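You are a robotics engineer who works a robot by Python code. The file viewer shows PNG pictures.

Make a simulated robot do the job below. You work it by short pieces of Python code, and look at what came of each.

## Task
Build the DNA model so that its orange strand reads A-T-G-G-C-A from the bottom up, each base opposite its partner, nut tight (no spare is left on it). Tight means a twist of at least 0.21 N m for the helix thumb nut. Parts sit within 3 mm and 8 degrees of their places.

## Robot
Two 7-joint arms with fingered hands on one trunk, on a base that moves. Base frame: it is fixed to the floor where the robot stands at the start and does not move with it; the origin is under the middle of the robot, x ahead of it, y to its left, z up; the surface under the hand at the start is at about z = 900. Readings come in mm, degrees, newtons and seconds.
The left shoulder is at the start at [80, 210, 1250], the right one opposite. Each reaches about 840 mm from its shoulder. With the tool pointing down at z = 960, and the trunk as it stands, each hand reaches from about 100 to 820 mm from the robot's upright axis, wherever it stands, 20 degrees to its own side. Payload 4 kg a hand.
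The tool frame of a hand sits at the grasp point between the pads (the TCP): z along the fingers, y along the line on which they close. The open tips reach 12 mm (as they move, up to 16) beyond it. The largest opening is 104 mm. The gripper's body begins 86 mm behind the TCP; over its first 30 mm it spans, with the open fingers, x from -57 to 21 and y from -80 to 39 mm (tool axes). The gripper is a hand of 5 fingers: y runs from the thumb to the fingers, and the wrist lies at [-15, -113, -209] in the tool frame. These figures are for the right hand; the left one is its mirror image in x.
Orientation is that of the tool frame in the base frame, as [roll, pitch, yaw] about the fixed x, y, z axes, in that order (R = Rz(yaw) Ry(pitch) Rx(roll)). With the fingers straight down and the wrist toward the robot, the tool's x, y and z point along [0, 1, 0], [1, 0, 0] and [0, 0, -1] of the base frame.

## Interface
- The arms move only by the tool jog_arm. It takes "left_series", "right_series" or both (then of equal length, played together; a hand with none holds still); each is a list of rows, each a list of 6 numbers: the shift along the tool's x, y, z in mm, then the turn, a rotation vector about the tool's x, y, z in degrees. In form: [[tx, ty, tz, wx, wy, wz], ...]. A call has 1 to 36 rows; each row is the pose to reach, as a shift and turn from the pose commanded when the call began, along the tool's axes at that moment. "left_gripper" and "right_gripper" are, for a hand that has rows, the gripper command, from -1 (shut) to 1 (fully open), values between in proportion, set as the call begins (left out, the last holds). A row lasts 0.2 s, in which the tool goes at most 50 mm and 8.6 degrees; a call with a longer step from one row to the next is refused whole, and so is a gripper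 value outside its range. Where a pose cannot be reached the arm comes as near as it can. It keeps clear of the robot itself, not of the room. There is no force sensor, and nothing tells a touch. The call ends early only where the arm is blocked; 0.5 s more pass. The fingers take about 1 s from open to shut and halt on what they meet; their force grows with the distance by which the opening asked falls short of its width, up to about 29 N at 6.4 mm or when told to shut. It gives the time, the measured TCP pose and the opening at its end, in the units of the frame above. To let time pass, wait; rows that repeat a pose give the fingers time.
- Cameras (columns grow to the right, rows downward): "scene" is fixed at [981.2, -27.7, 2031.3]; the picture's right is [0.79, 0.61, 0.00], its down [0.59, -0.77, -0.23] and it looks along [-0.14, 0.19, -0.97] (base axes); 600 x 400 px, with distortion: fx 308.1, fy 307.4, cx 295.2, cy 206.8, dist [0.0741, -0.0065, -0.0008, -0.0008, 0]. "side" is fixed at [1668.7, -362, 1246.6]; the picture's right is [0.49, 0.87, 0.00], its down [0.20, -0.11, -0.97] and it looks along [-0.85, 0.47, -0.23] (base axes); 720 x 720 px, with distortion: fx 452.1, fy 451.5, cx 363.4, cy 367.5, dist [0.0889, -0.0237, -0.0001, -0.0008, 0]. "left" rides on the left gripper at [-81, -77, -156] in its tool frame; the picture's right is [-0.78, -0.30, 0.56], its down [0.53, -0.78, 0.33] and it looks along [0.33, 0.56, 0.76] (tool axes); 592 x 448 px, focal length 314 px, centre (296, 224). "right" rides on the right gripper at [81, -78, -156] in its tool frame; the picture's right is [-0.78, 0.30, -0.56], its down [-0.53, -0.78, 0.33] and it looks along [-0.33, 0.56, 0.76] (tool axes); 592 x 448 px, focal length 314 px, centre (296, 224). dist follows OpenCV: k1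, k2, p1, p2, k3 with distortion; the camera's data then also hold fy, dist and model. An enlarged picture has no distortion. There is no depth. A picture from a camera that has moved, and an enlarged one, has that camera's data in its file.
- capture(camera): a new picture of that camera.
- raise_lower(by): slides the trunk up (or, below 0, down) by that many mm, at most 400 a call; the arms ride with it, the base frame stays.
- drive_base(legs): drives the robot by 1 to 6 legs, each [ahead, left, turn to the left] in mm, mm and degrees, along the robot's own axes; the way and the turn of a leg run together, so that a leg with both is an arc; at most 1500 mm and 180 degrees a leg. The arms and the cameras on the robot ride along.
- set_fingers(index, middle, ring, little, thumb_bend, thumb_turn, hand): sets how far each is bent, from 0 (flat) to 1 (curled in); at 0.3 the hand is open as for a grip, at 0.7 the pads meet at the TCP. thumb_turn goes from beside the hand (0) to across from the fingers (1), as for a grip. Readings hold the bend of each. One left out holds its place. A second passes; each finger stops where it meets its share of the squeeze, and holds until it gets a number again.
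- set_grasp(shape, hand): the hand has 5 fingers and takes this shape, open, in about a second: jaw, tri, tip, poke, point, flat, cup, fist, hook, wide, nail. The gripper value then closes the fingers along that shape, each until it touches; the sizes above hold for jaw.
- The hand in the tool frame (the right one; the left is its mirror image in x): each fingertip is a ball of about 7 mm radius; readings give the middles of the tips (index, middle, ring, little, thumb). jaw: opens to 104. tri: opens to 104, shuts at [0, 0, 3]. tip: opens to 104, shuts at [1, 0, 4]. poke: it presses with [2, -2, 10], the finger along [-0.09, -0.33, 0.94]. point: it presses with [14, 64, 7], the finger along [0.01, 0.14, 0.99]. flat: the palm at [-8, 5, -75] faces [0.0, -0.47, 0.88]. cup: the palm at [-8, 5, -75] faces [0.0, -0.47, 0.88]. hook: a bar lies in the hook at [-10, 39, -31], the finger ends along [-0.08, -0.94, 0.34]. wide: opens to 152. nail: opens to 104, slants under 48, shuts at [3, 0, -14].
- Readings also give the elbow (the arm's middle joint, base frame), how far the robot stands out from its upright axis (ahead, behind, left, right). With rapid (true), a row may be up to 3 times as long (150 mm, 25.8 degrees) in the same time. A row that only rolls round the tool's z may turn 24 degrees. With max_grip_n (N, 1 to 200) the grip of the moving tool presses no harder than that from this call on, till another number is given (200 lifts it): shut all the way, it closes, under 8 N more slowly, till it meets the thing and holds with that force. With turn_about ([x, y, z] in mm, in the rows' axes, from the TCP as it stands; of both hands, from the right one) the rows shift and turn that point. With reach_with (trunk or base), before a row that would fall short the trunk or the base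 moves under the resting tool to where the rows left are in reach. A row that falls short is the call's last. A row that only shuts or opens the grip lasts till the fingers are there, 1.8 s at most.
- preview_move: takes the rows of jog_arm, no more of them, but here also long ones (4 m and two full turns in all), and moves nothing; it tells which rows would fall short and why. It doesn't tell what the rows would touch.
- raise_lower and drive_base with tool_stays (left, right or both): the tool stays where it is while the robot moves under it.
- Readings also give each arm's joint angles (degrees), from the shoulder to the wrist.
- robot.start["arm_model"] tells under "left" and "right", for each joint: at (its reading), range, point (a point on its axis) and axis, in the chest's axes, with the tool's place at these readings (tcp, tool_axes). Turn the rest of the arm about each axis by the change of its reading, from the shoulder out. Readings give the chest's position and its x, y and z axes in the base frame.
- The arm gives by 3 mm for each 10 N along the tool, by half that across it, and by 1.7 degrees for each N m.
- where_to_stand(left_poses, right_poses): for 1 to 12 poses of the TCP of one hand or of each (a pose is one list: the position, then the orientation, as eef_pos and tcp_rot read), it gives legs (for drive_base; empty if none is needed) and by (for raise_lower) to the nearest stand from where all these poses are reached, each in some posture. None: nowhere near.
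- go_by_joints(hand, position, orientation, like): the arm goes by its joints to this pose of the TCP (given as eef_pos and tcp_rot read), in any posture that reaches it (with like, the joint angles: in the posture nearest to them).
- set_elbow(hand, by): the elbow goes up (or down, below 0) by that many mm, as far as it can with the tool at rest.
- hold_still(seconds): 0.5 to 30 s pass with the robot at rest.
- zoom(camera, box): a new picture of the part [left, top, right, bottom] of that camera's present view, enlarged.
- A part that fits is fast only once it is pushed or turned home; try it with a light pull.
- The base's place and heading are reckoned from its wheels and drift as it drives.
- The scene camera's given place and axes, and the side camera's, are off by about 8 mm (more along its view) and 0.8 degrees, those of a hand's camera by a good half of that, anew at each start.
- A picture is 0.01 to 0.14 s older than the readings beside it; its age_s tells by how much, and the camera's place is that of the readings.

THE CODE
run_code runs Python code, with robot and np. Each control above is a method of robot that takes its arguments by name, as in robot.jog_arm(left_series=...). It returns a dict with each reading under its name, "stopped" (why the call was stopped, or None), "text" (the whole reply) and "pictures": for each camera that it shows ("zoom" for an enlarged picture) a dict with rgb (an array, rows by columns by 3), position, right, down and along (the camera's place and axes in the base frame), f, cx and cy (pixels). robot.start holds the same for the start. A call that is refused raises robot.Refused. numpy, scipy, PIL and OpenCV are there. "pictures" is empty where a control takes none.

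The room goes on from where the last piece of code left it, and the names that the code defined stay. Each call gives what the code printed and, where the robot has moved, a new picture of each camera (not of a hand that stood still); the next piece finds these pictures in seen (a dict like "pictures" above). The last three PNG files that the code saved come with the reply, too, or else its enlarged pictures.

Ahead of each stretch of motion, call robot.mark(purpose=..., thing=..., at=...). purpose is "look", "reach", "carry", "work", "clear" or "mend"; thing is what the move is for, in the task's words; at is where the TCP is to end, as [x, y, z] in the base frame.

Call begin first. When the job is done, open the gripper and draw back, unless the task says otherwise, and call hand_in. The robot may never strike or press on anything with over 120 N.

Request:
begin()

```text
The code runs in /workdir/runs/start0.
t: 0.0
left_eef_pos: [375.8, 320.1, 1131.0]
left_tcp_rot: [-179.9, 0.1, 90.0]
left_width: 103.5
left_shape: jaw
left_bend: [0.3, 0.3, 0.3, 0.3, 0.3, 0.97]
left_fingertips: [[-5.5, 58.1, 2.9], [11.0, 58.8, 2.8], [27.2, 60.5, -0.1], [42.9, 56.6, -18.9], [0.3, -59.3, 1.0]]
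left_joint angles: [-101.6, -66.5, 133.9, 126.2, 70.6, -107.1, 26.7]
left_elbow: [121.8, 477.4, 1119.4]
right_eef_pos: [425.7, -40.8, 1192.4]
right_tcp_rot: [-179.8, 0.0, 90.0]
right_width: 103.4
right_shape: jaw
right_bend: [0.3, 0.3, 0.3, 0.3, 0.3, 0.97]
right_fingertips: [[6.7, 57.5, 3.5], [-10.4, 59.3, 3.2], [-28.1, 58.8, -0.2], [-43.2, 56.8, -19.1], [-0.2, -59.3, 2.4]]
right_joint angles: [-63.7, 72.9, 32.8, 109.1, -65.8, -115.3, -19.2]
right_elbow: [197.3, 46.2, 1146.4]
trunk travel left (down, up): [-625.0, 215.0]
robot x, y, heading: [-2.9, 0.7, 0.1]
stands out: [502.0, 270.0, 553.0, 294.0]
chest position: [1.8, 1.7, 1249.8]
chest axes: [[1.0, 0.0, -0.0019], [0.0, 1.0, -0.0017], [0.0019, 0.0017, 1.0]]
at 0 s; pictures: scene, right, left, side
```

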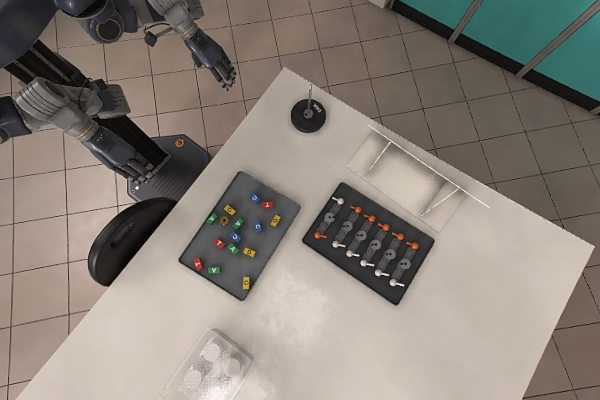

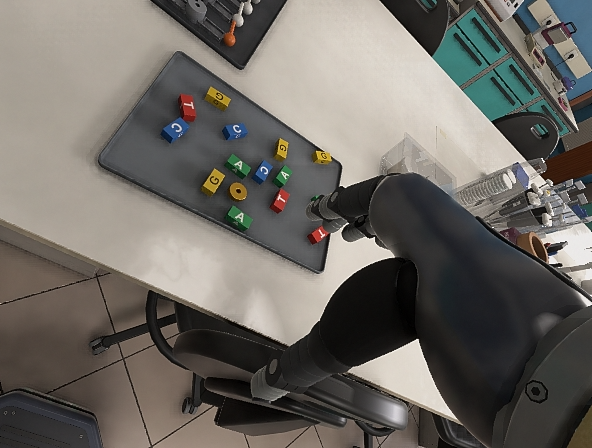

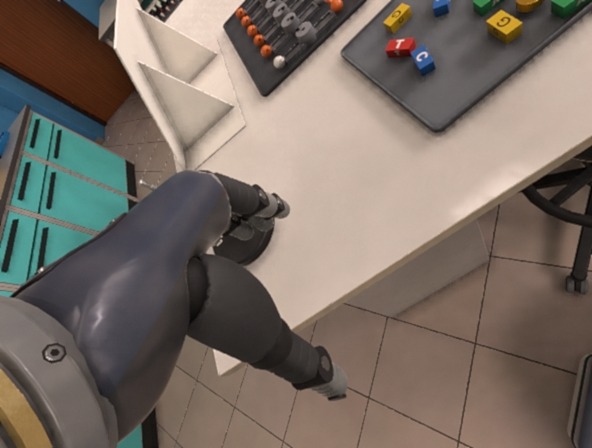

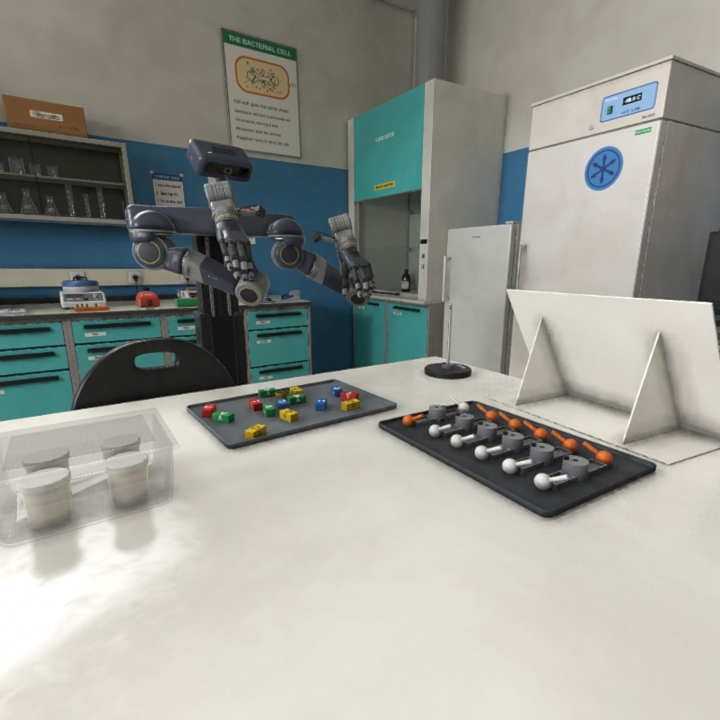

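```python
from PIL import Image
import cv2
def sv(p,name):
    Image.fromarray(p['rgb']).save(name)
print(robot.start.keys())
print(robot.start['arm_model'])
r=robot.zoom(camera='scene',box=[295,175,445,310]); p=r['pictures']['zoom']; print({k:v for k,v in p.items() if k!='rgb'}, p['rgb'].shape); sv(p,'a.png')
r=robot.zoom(camera='scene',box=[170,165,310,305]); sv(r['pictures']['zoom'],'b.png')
r=robot.zoom(camera='side',box=[370,370,670,530]); sv(r['pictures']['zoom'],'c.png')
```

```text
dict_keys(['stopped', 'text', 't', 'left_eef_pos', 'left_tcp_rot', 'left_width', 'left_shape', 'left_bend', 'left_fingertips', 'left_joint angles', 'left_elbow', 'right_eef_pos', 'right_tcp_rot', 'right_width', 'right_shape', 'right_bend', 'right_fingertips', 'right_joint angles', 'right_elbow', 'trunk travel left (down, up)', 'robot x, y, heading', 'stands out', 'chest position', 'chest axes', 'pictures', 'arm_model'])
{'left': {'at': [-101.64, -66.54, 133.95, 126.18, 70.63, -107.11, 26.68], 'range': [[-107.0, 107.0], [-66.0, 124.0], [-147.0, 147.0], [2.0, 147.0], [-164.0, 164.0], [-115.0, 115.0], [-172.0, 172.0]], 'point': [[77.5, 207.8, 70.6], [77.7, 207.9, 0.6], [94.4, 288.8, -35.1], [118.2, 475.2, -131.1], [154.6, 417.9, -60.3], [257.3, 330.1, 92.5], [299.5, 330.2, 36.7]], 'axis': [[-0.0019, -0.0017, 1.0], [-0.9794, 0.2017, -0.0015], [-0.1858, -0.8991, 0.3963], [0.6232, -0.4196, -0.66], [-0.5035, 0.4304, -0.7491], [-0.3579, -0.8931, -0.2726], [-0.6034, -0.0016, 0.7974]], 'slides': [False, False, False, False, False, False, False], 'tcp': [371.2, 315.5, -116.5], 'tool_axes': [[-0.0003, 1.0, 0.0018], [1.0, 0.0003, 0.002], [0.002, 0.0018, -1.0]]}, 'right': {'at': [-63.74, 72.89, 32.8, 109.11, -65.8, -115.31, -19.17], 'range': [[-107.0, 107.0], [-66.0, 124.0], [-147.0, 147.0], [2.0,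 147.0], [-164.0, 164.0], [-115.0, 115.0], [-172.0, 172.0]], 'point': [[77.5, -212.2, 69.9], [77.7, -212.1, -0.1], [115.8, -134.9, -26.4], [192.8, 45.6, -103.8], [221.5, 0.8, -21.4], [307.6, -60.2, 153.2], [349.9, -60.0, 97.4]], 'axis': [[0.0019, 0.0017, -1.0], [0.8968, -0.4424, 0.0009], [0.4233, 0.8576, -0.292], [0.6843, -0.5139, -0.5173], [0.4224, -0.299, 0.8557], [-0.2617, -0.9441, -0.2007], [0.604, 0.002, -0.797]], 'slides': [False, False, False, False, False, False, False], 'tcp': [421.7, -44.7, -55.7], 'tool_axes': [[-0.0001, 1.0, 0.0024], [1.0, 0.0001, 0.0027], [0.0027, 0.0024, -1.0]]}}
{'position': array([ 981.2,  -27.7, 2031.3]), 'right': array([0.7929, 0.6093, 0.    ]), 'down': array([ 0.5923, -0.7707, -0.2349]), 'along': array([-0.1432,  0.1863, -0.972 ]), 'f': 906.1, 'cx': 83.4, 'cy': 93.6, 'age_s': 0.036} (396, 600, 3)
at 0 s; pictures: a.png, b.png, c.png
```

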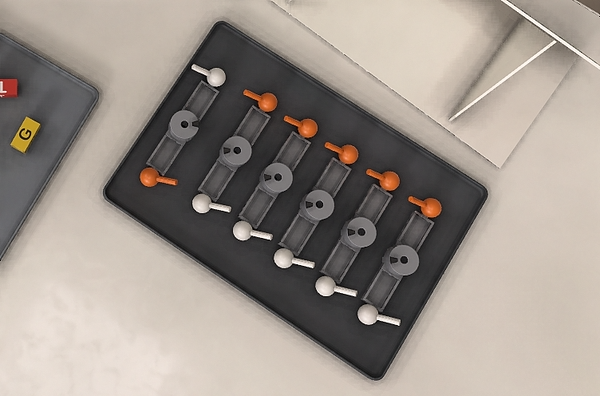

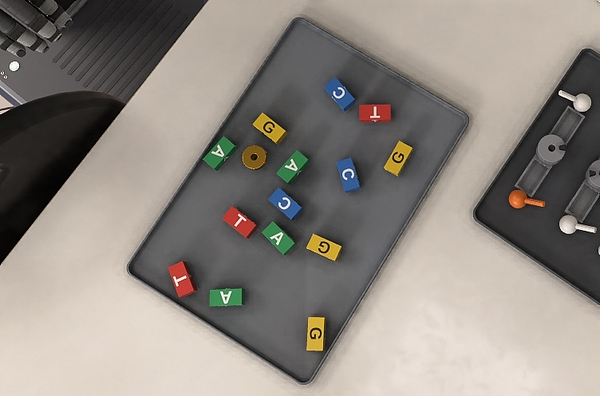

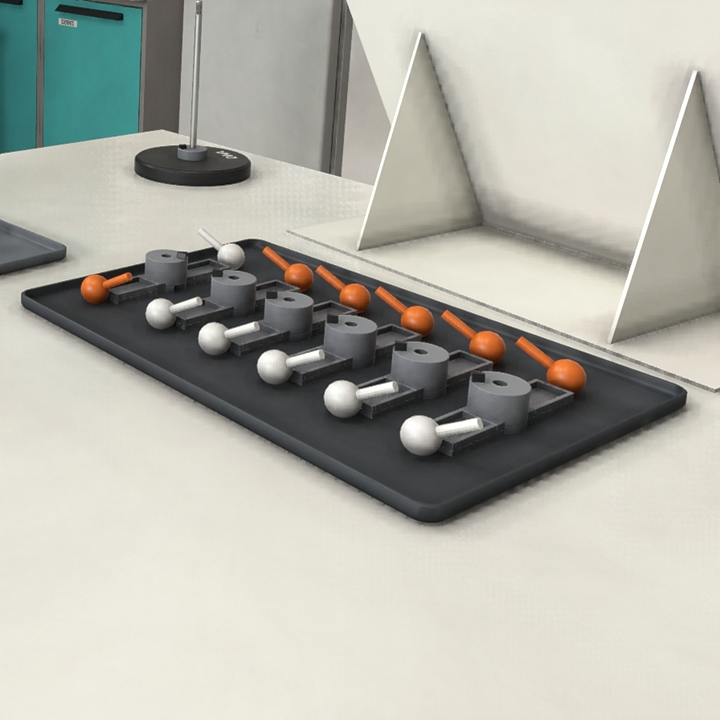

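```python
r=robot.zoom(camera='scene',box=[280,78,340,138]); sv(r['pictures']['zoom'],'a.png'); print(r['pictures']['zoom']['rgb'].shape)
r=robot.zoom(camera='side',box=[400,285,500,385]); sv(r['pictures']['zoom'],'b.png')
r=robot.zoom(camera='side',box=[520,415,630,505]); sv(r['pictures']['zoom'],'c.png')
```

```text
(396, 600, 3)
at 0 s; pictures: a.png, b.png, c.png
```

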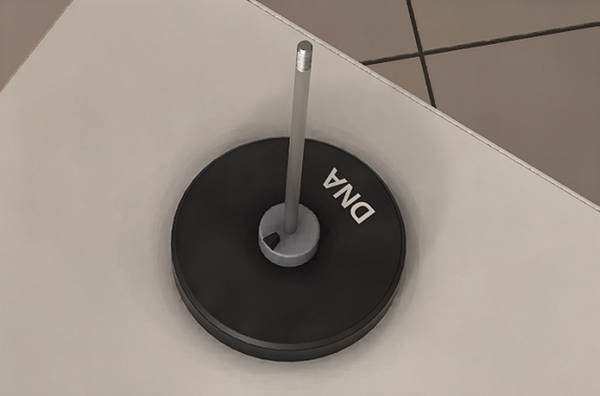

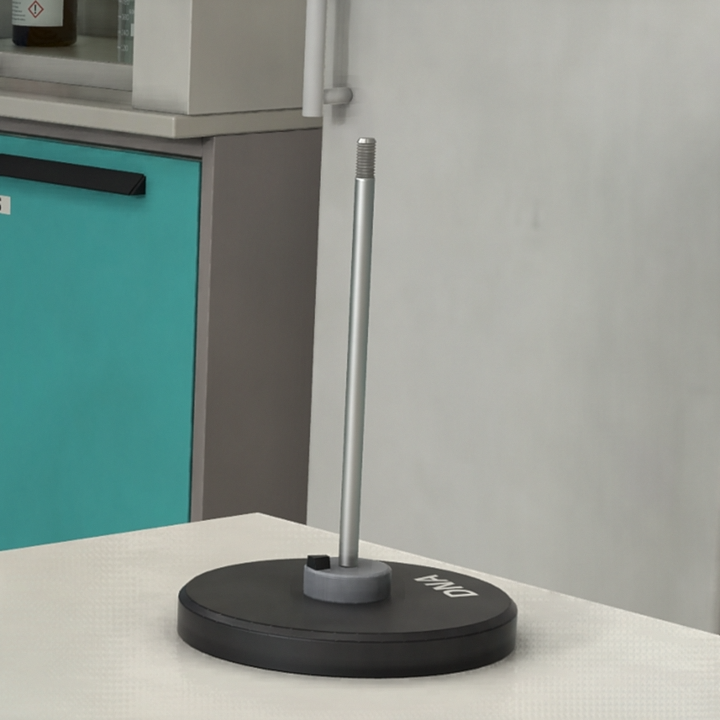

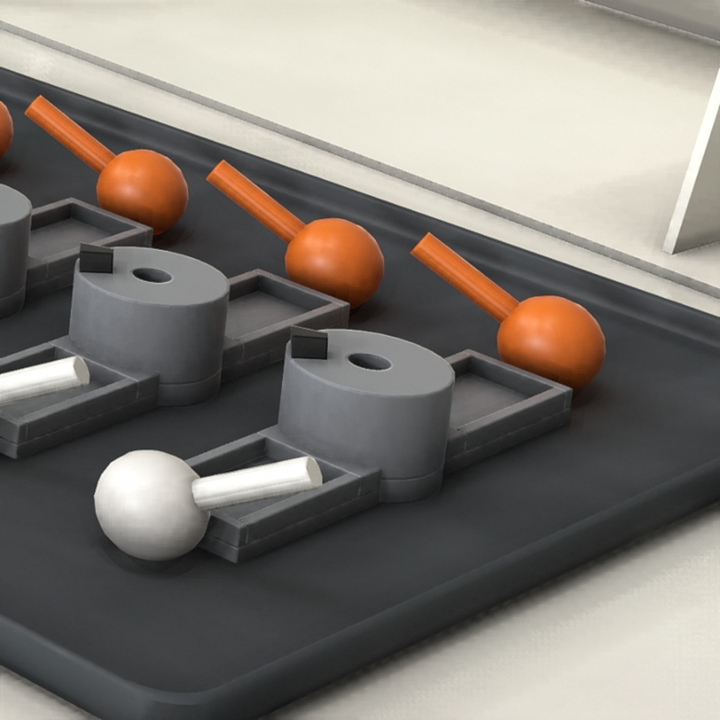

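```python
r=robot.zoom(camera='scene',box=[305,188,380,263]); sv(r['pictures']['zoom'],'a.png'); print(r['pictures']['zoom']['rgb'].shape)
r=robot.zoom(camera='right',box=[190,130,300,240]); sv(r['pictures']['zoom'],'b.png')
r=robot.zoom(camera='right',box=[140,0,290,112]); sv(r['pictures']['zoom'],'c.png')
```

```text
(396, 600, 3)
at 0 s; pictures: a.png, b.png, c.png
```

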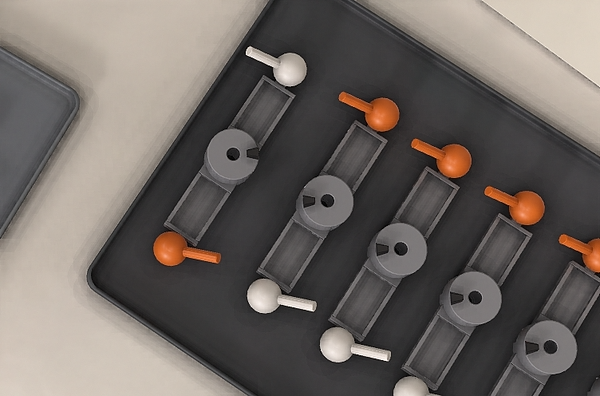

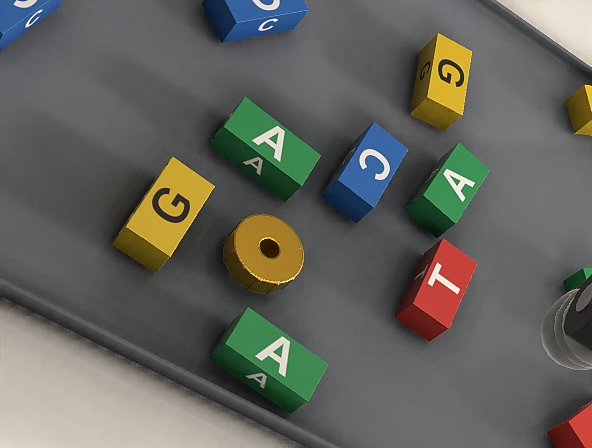

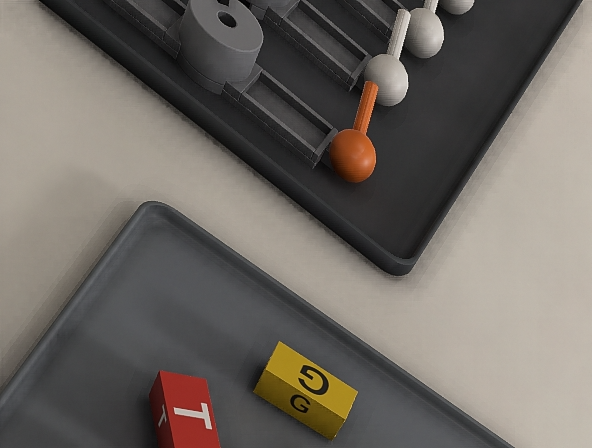

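```python
from scipy.spatial.transform import Rotation as Rot
from scipy.optimize import least_squares
np.set_printoptions(precision=1,suppress=True,linewidth=160)
def ray(p,u,v):
    if 'dist' in p and p['dist'] is not None:
        K=np.array([[p['f'],0,p['cx']],[0,p.get('fy',p['f']),p['cy']],[0,0,1.]])
        x,y=cv2.undistortPoints(np.array([[[u,v]]],float),K,np.array(p['dist'],float))[0,0]
    else:
        x=(u-p['cx'])/p['f']; y=(v-p['cy'])/p['f']
    d=x*np.array(p['right'])+y*np.array(p['down'])+np.array(p['along'])
    return np.array(p['position'],float), d/np.linalg.norm(d)
def onz(p,u,v,z):
    o,d=ray(p,u,v); return o+d*(z-o[2])/d[2]
def proj(p,X):
    X=np.atleast_2d(np.array(X,float))-np.array(p['position'])
    c=np.stack([X@p['right'],X@p['down'],X@p['along']],1)
    if 'dist' in p and p['dist'] is not None:
        K=np.array([[p['f'],0,p['cx']],[0,p.get('fy',p['f']),p['cy']],[0,0,1.]])
        return cv2.projectPoints(c,np.zeros(3),np.zeros(3),K,np.array(p['dist'],float))[0][:,0]
    return np.stack([p['cx']+p['f']*c[:,0]/c[:,2],p['cy']+p['f']*c[:,1]/c[:,2]],1)
def tri(obs):
    A=np.zeros((3,3));b=np.zeros(3);rs=[]
    for p,u,v in obs:
        o,d=ray(p,u,v);M=np.eye(3)-np.outer(d,d);A+=M;b+=M@o;rs.append((o,M))
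    X=np.linalg.solve(A,b)
    return X,[round(float(np.linalg.norm(M@(X-o))),1) for o,M in rs]
S=robot.start['pictures']
for k in S: print(k,{a:b for a,b in S[k].items() if a!='rgb'})
sc=S['scene'];sd=S['side']
print('table corner',tri([(sc,283,67),(sd,437,356.5)]))
for n,(u,v) in dict(corner=(283,67),corner2=(594,246),edge=(15,400),stand=(308,116),trayA1=(240,171),trayA2=(301,206),trayA3=(244,301),trayA4=(178,261),trayB1=(341,181),trayB2=(435,239),trayB3=(397,305),trayB4=(302,241),card1=(369,125),card2=(490,210),chair=(100,275),chair2=(175,200)).items():
    print(n,onz(sc,u,v,900))
```

```text
scene {'position': array([ 981.2,  -27.7, 2031.3]), 'right': array([0.8, 0.6, 0. ]), 'down': array([ 0.6, -0.8, -0.2]), 'along': array([-0.1,  0.2, -1. ]), 'f': 308.1, 'cx': 295.2, 'cy': 206.8, 'fy': 307.4, 'dist': array([ 0.1, -0. , -0. , -0. ,  0. ]), 'model': 'radial', 'age_s': 0.036}
right {'position': array([ 348.7,   39.8, 1347.6]), 'right': array([ 0.3, -0.8,  0.6]), 'down': array([-0.8, -0.5, -0.3]), 'along': array([ 0.6, -0.3, -0.8]), 'f': 313.7, 'cx': 296.0, 'cy': 224.0, 'age_s': 0.033}
left {'position': array([ 298.1,  237.5, 1286.2]), 'right': array([-0.3, -0.8, -0.6]), 'down': array([-0.8,  0.5, -0.3]), 'along': array([ 0.6,  0.3, -0.8]), 'f': 313.7, 'cx': 296.0, 'cy': 224.0, 'age_s': 0.022}
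side {'position': array([1668.7, -362. , 1246.6]), 'right': array([0.5, 0.9, 0. ]), 'down': array([ 0.2, -0.1, -1. ]), 'along': array([-0.8,  0.5, -0.2]), 'f': 452.1, 'cx': 363.4, 'cy': 367.5, 'fy': 451.5, 'dist': array([ 0.1, -0. , -0. , -0. ,  0. ]), 'model': 'radial', 'age_s': 0.02}
table corner (array([412.3, 635.5, 904.7]), [3.8, 3.8])
corner [408.1 634.9 900. ]
corner2 [1723.6  709.8  900. ]
edge [ 504.6 -825.5  900. ]
stand [625.3 520.4 900. ]
trayA1 [558.  172.2 900. ]
trayA2 [830. 205. 900.]
trayA3 [ 879.6 -188.5  900. ]
trayA4 [ 604.  -225.1  900. ]
trayB1 [891.9 377.7 900. ]
trayB2 [1291.   402.9  900. ]
trayB3 [1307.8  125.9  900. ]
trayB4 [913.4 101.6 900. ]
card1 [843.2 636.2 900. ]
card2 [1389.5  615.3  900. ]
chair [ 425.2 -419.4  900. ]
chair2 [440.9 -65.  900. ]
at 0 s; pictures: none, as the robot has not moved
```

```python
r=robot.zoom(camera='scene',box=[0,0,300,300]); sv(r['pictures']['zoom'],'a.png'); za=r['pictures']['zoom']
r=robot.zoom(camera='side',box=[100,120,400,420]); sv(r['pictures']['zoom'],'b.png'); zb=r['pictures']['zoom']
r=robot.zoom(camera='left',box=[200,130,592,448]); sv(r['pictures']['zoom'],'c.png'); zc=r['pictures']['zoom']
lc=S['left'];rc=S['right']
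for uv in [(340,301),(392,316),(489,266),(478,223)]: print(uv,onz(lc,*uv,0))
for uv in [(220,374),(592,140)]: print(uv,onz(lc,*uv,900))
for uv in [(98,347),(188,406)]: print(uv,onz(rc,*uv,30))
for uv in [(575,283)]: print(uv,onz(lc,*uv,30))
for uv in [(128,192),(140,202),(210,155),(185,134),(180,143)]: print(uv,onz(sc,*uv,250))
```

```text
(340, 301) [748.9 732.2   0. ]
(392, 316) [594.  551.3   0. ]
(489, 266) [599.7 154.4   0. ]
(478, 223) [756.7  94.8   0. ]
(220, 374) [423.4 618.3 900. ]
(592, 140) [454.4  62.  900. ]
(98, 347) [414.7 -19.7  30. ]
(188, 406) [ 350.  -396.5   30. ]
(575, 283) [437.2  -8.7  30. ]
(128, 192) [-116.3 -215.1  250. ]
(140, 202) [ -19.7 -217.6  250. ]
(210, 155) [103.6 254.9 250. ]
(185, 134) [-108.4  266.3  250. ]
(180, 143) [-92.  202.4 250. ]
at 0 s; pictures: a.png, b.png, c.png
```

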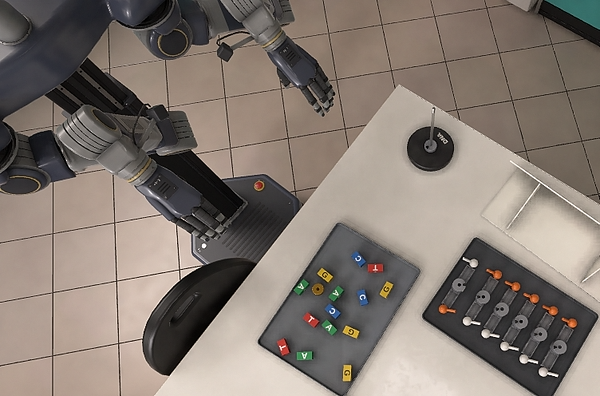

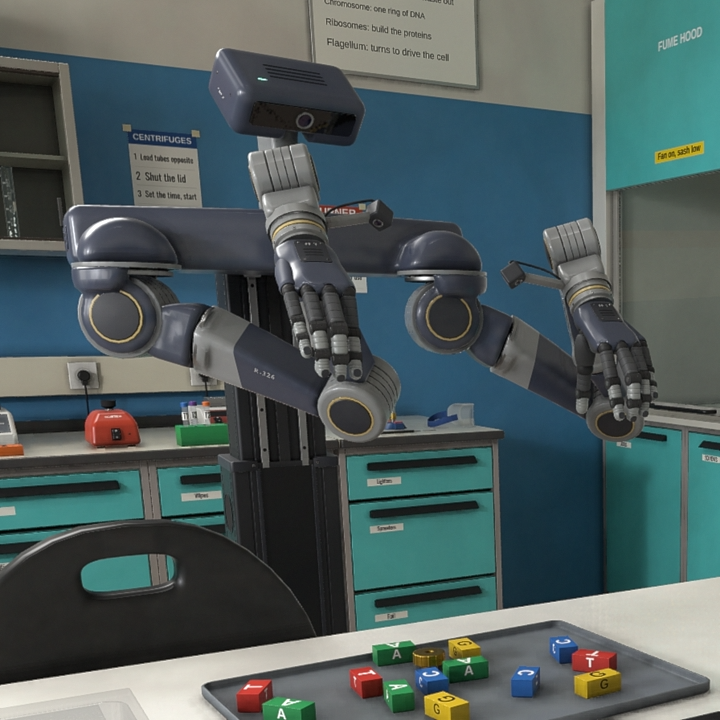

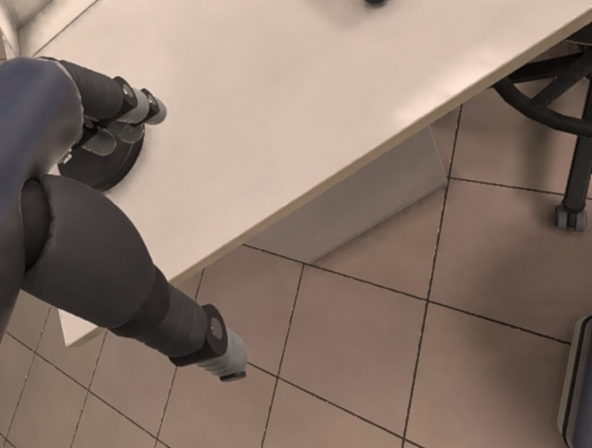

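```python
import os, pickle
print(os.cpu_count())
np.set_printoptions(precision=2,suppress=True,linewidth=170)
def zoom(cam,box):
    p=robot.zoom(camera=cam,box=[int(round(b)) for b in box])['pictures']['zoom']; p['cam']=cam; return p
def zoom_at(cam,X,w,base=None):
    b=base if base is not None else CUR[cam]
    u,v=proj(b,X)[0]; H,W=b['rgb'].shape[:2]; h=w*H/W
    l=min(max(u-w/2,0),W-w); t=min(max(v-h/2,0),H-h)
    return zoom(cam,[l,t,l+w,t+h])
CUR=dict(S)
def up(p,name,k=2,grid=50,crop=None,gain=1.0):
    im=p['rgb'] if isinstance(p,dict) else p
    x0=y0=0
    if crop: x0,y0,x1,y1=crop; im=im[y0:y1,x0:x1]
    im=np.clip(im.astype(float)*gain,0,255).astype(np.uint8)
    im=cv2.resize(im,None,fx=k,fy=k,interpolation=cv2.INTER_CUBIC)
    if grid:
        for x in range((x0//grid+1)*grid,x0+im.shape[1]//k,grid):
            cv2.line(im,(int((x-x0+.5)*k),0),(int((x-x0+.5)*k),8),(255,0,255),1); cv2.putText(im,str(x),(int((x-x0)*k)-12,20),0,.4,(255,0,255),1)
        for y in range((y0//grid+1)*grid,y0+im.shape[0]//k,grid):
            cv2.line(im,(0,int((y-y0+.5)*k)),(8,int((y-y0+.5)*k)),(255,0,255),1); cv2.putText(im,str(y),(10,int((y-y0)*k)+4),0,.4,(255,0,255),1)
    Image.fromarray(im).save(name)
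z1=zoom('side',[545,440,605,500]); z2=zoom('side',[390,395,480,445]); z3=zoom('scene',[385,235,430,295])
for z in (z1,z2,z3): print(z['f'],z['cx'],z['cy'],z['rgb'].shape)
up(z1,'a.png',1,gain=1.4);up(z2,'b.png',1,gain=1.4);up(z3,'c.png',2,gain=1.5)
```

```text
2
5493.1 -2157.7 -862.0 (720, 720, 3)
3637.8 -213.4 -61.7 (720, 720, 3)
2049.3 -438.2 -186.1 (396, 600, 3)
at 0 s; pictures: a.png, b.png, c.png
```

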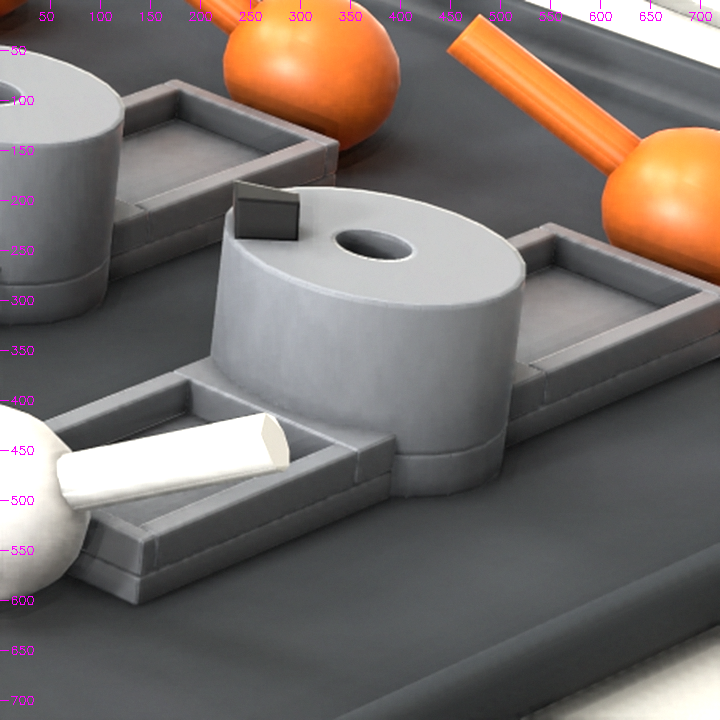

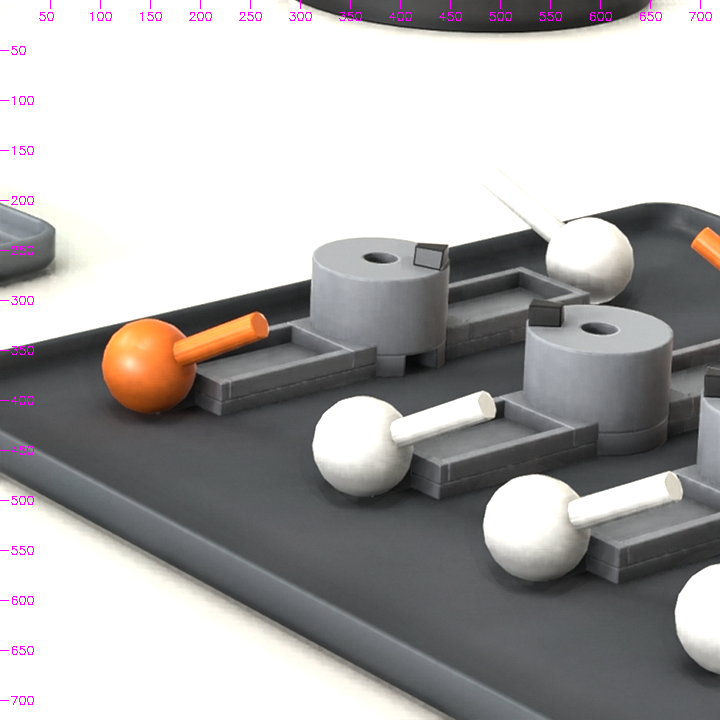

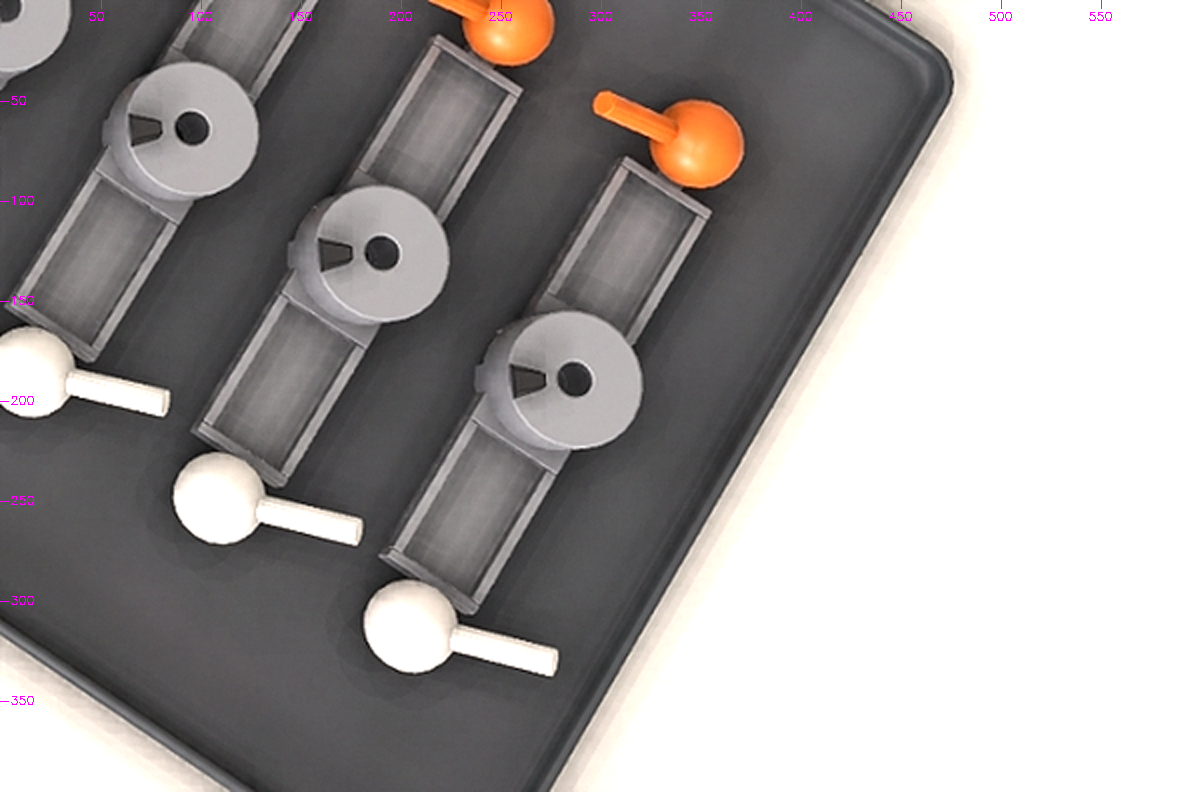

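```python
X,e=tri([(z3,287,189.5),(z1,373,245)]); print('hub6 top',X,e)
zt=X[2]
for n,uv in dict(r1=(321,189),r2=(287,155.5),h1=(296,189.5),h2=(278,189.5),k1=(272,186),k2=(272,193),k3=(256,183),k4=(256,198)).items(): 
    P=onz(z3,*uv,zt); print(n,P-X,np.linalg.norm(P-X))
# side measurements for heights
o=np.array(z1['position'])
d=(X-o)@z1['along']; print('mm/px',d/z1['f'])
for n,uv in dict(a=(312.5,78),b=(355,105),c=(190,278),d=(235,307)).items(): print(n,onz(z3,*uv,zt-16)-X)
print(tri([(z3,235,306),(z1,143,543)]), tri([(z3,312.5,78),(z1,550,224)]))
P=tri([(z3,235,306),(z1,143,543)])[0]
print(proj(z1,[P,P-[0,0,4],P-[0,0,8]]))
print(onz(z3,205,313,zt-14)-X,onz(z3,348,71.5,zt-14)-X, onz(z3,205+23,313,zt-14)-onz(z3,205,313,zt-14))
zb=zoom('scene',[195,190,285,250]); zc=zoom('scene',[180,235,270,295])
up(zb,'a.png',2);up(zc,'b.png',2)
zs=zoom('side',[245,370,365,450]); up(zs,'c.png',2,crop=(0,150,720,620))
```

```text
hub6 top [1246.99  253.96  935.5 ] [0.4, 0.4]
r1 [13.78 10.87  0.  ] 17.556158251666428
r2 [-9.9  14.68  0.  ] 17.70904528105737
h1 [3.48 2.63 0.  ] 4.36306203487288
h2 [-4.04 -3.15  0.  ] 5.119128416739115
k1 [-7.53 -3.54  0.  ] 8.324203367502482
k2 [-5.55 -6.6   0.  ] 8.62872301031351
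k3 [-15.07  -7.37   0.  ] 16.775007927761976
k4 [-10.82 -13.92   0.  ] 17.627946280519975
mm/px 0.1315543620586854
a [-17.77  62.41 -16.  ]
b [  8.28  64.1  -16.  ]
c [-12.03 -66.35 -16.  ]
d [ 15.03 -64.37 -16.  ]
(array([1263.14,  191.21,  916.13]), [0.7, 0.7]) (array([1230.06,  317.37,  917.41]), [0.5, 0.5])
[[136.49 543.97]
 [133.35 573.23]
 [130.22 602.42]]
[  3.7  -76.96 -14.  ] [ -4.89  76.46 -14.  ] [9.6  7.37 0.  ]
at 0 s; pictures: a.png, b.png, c.png
```

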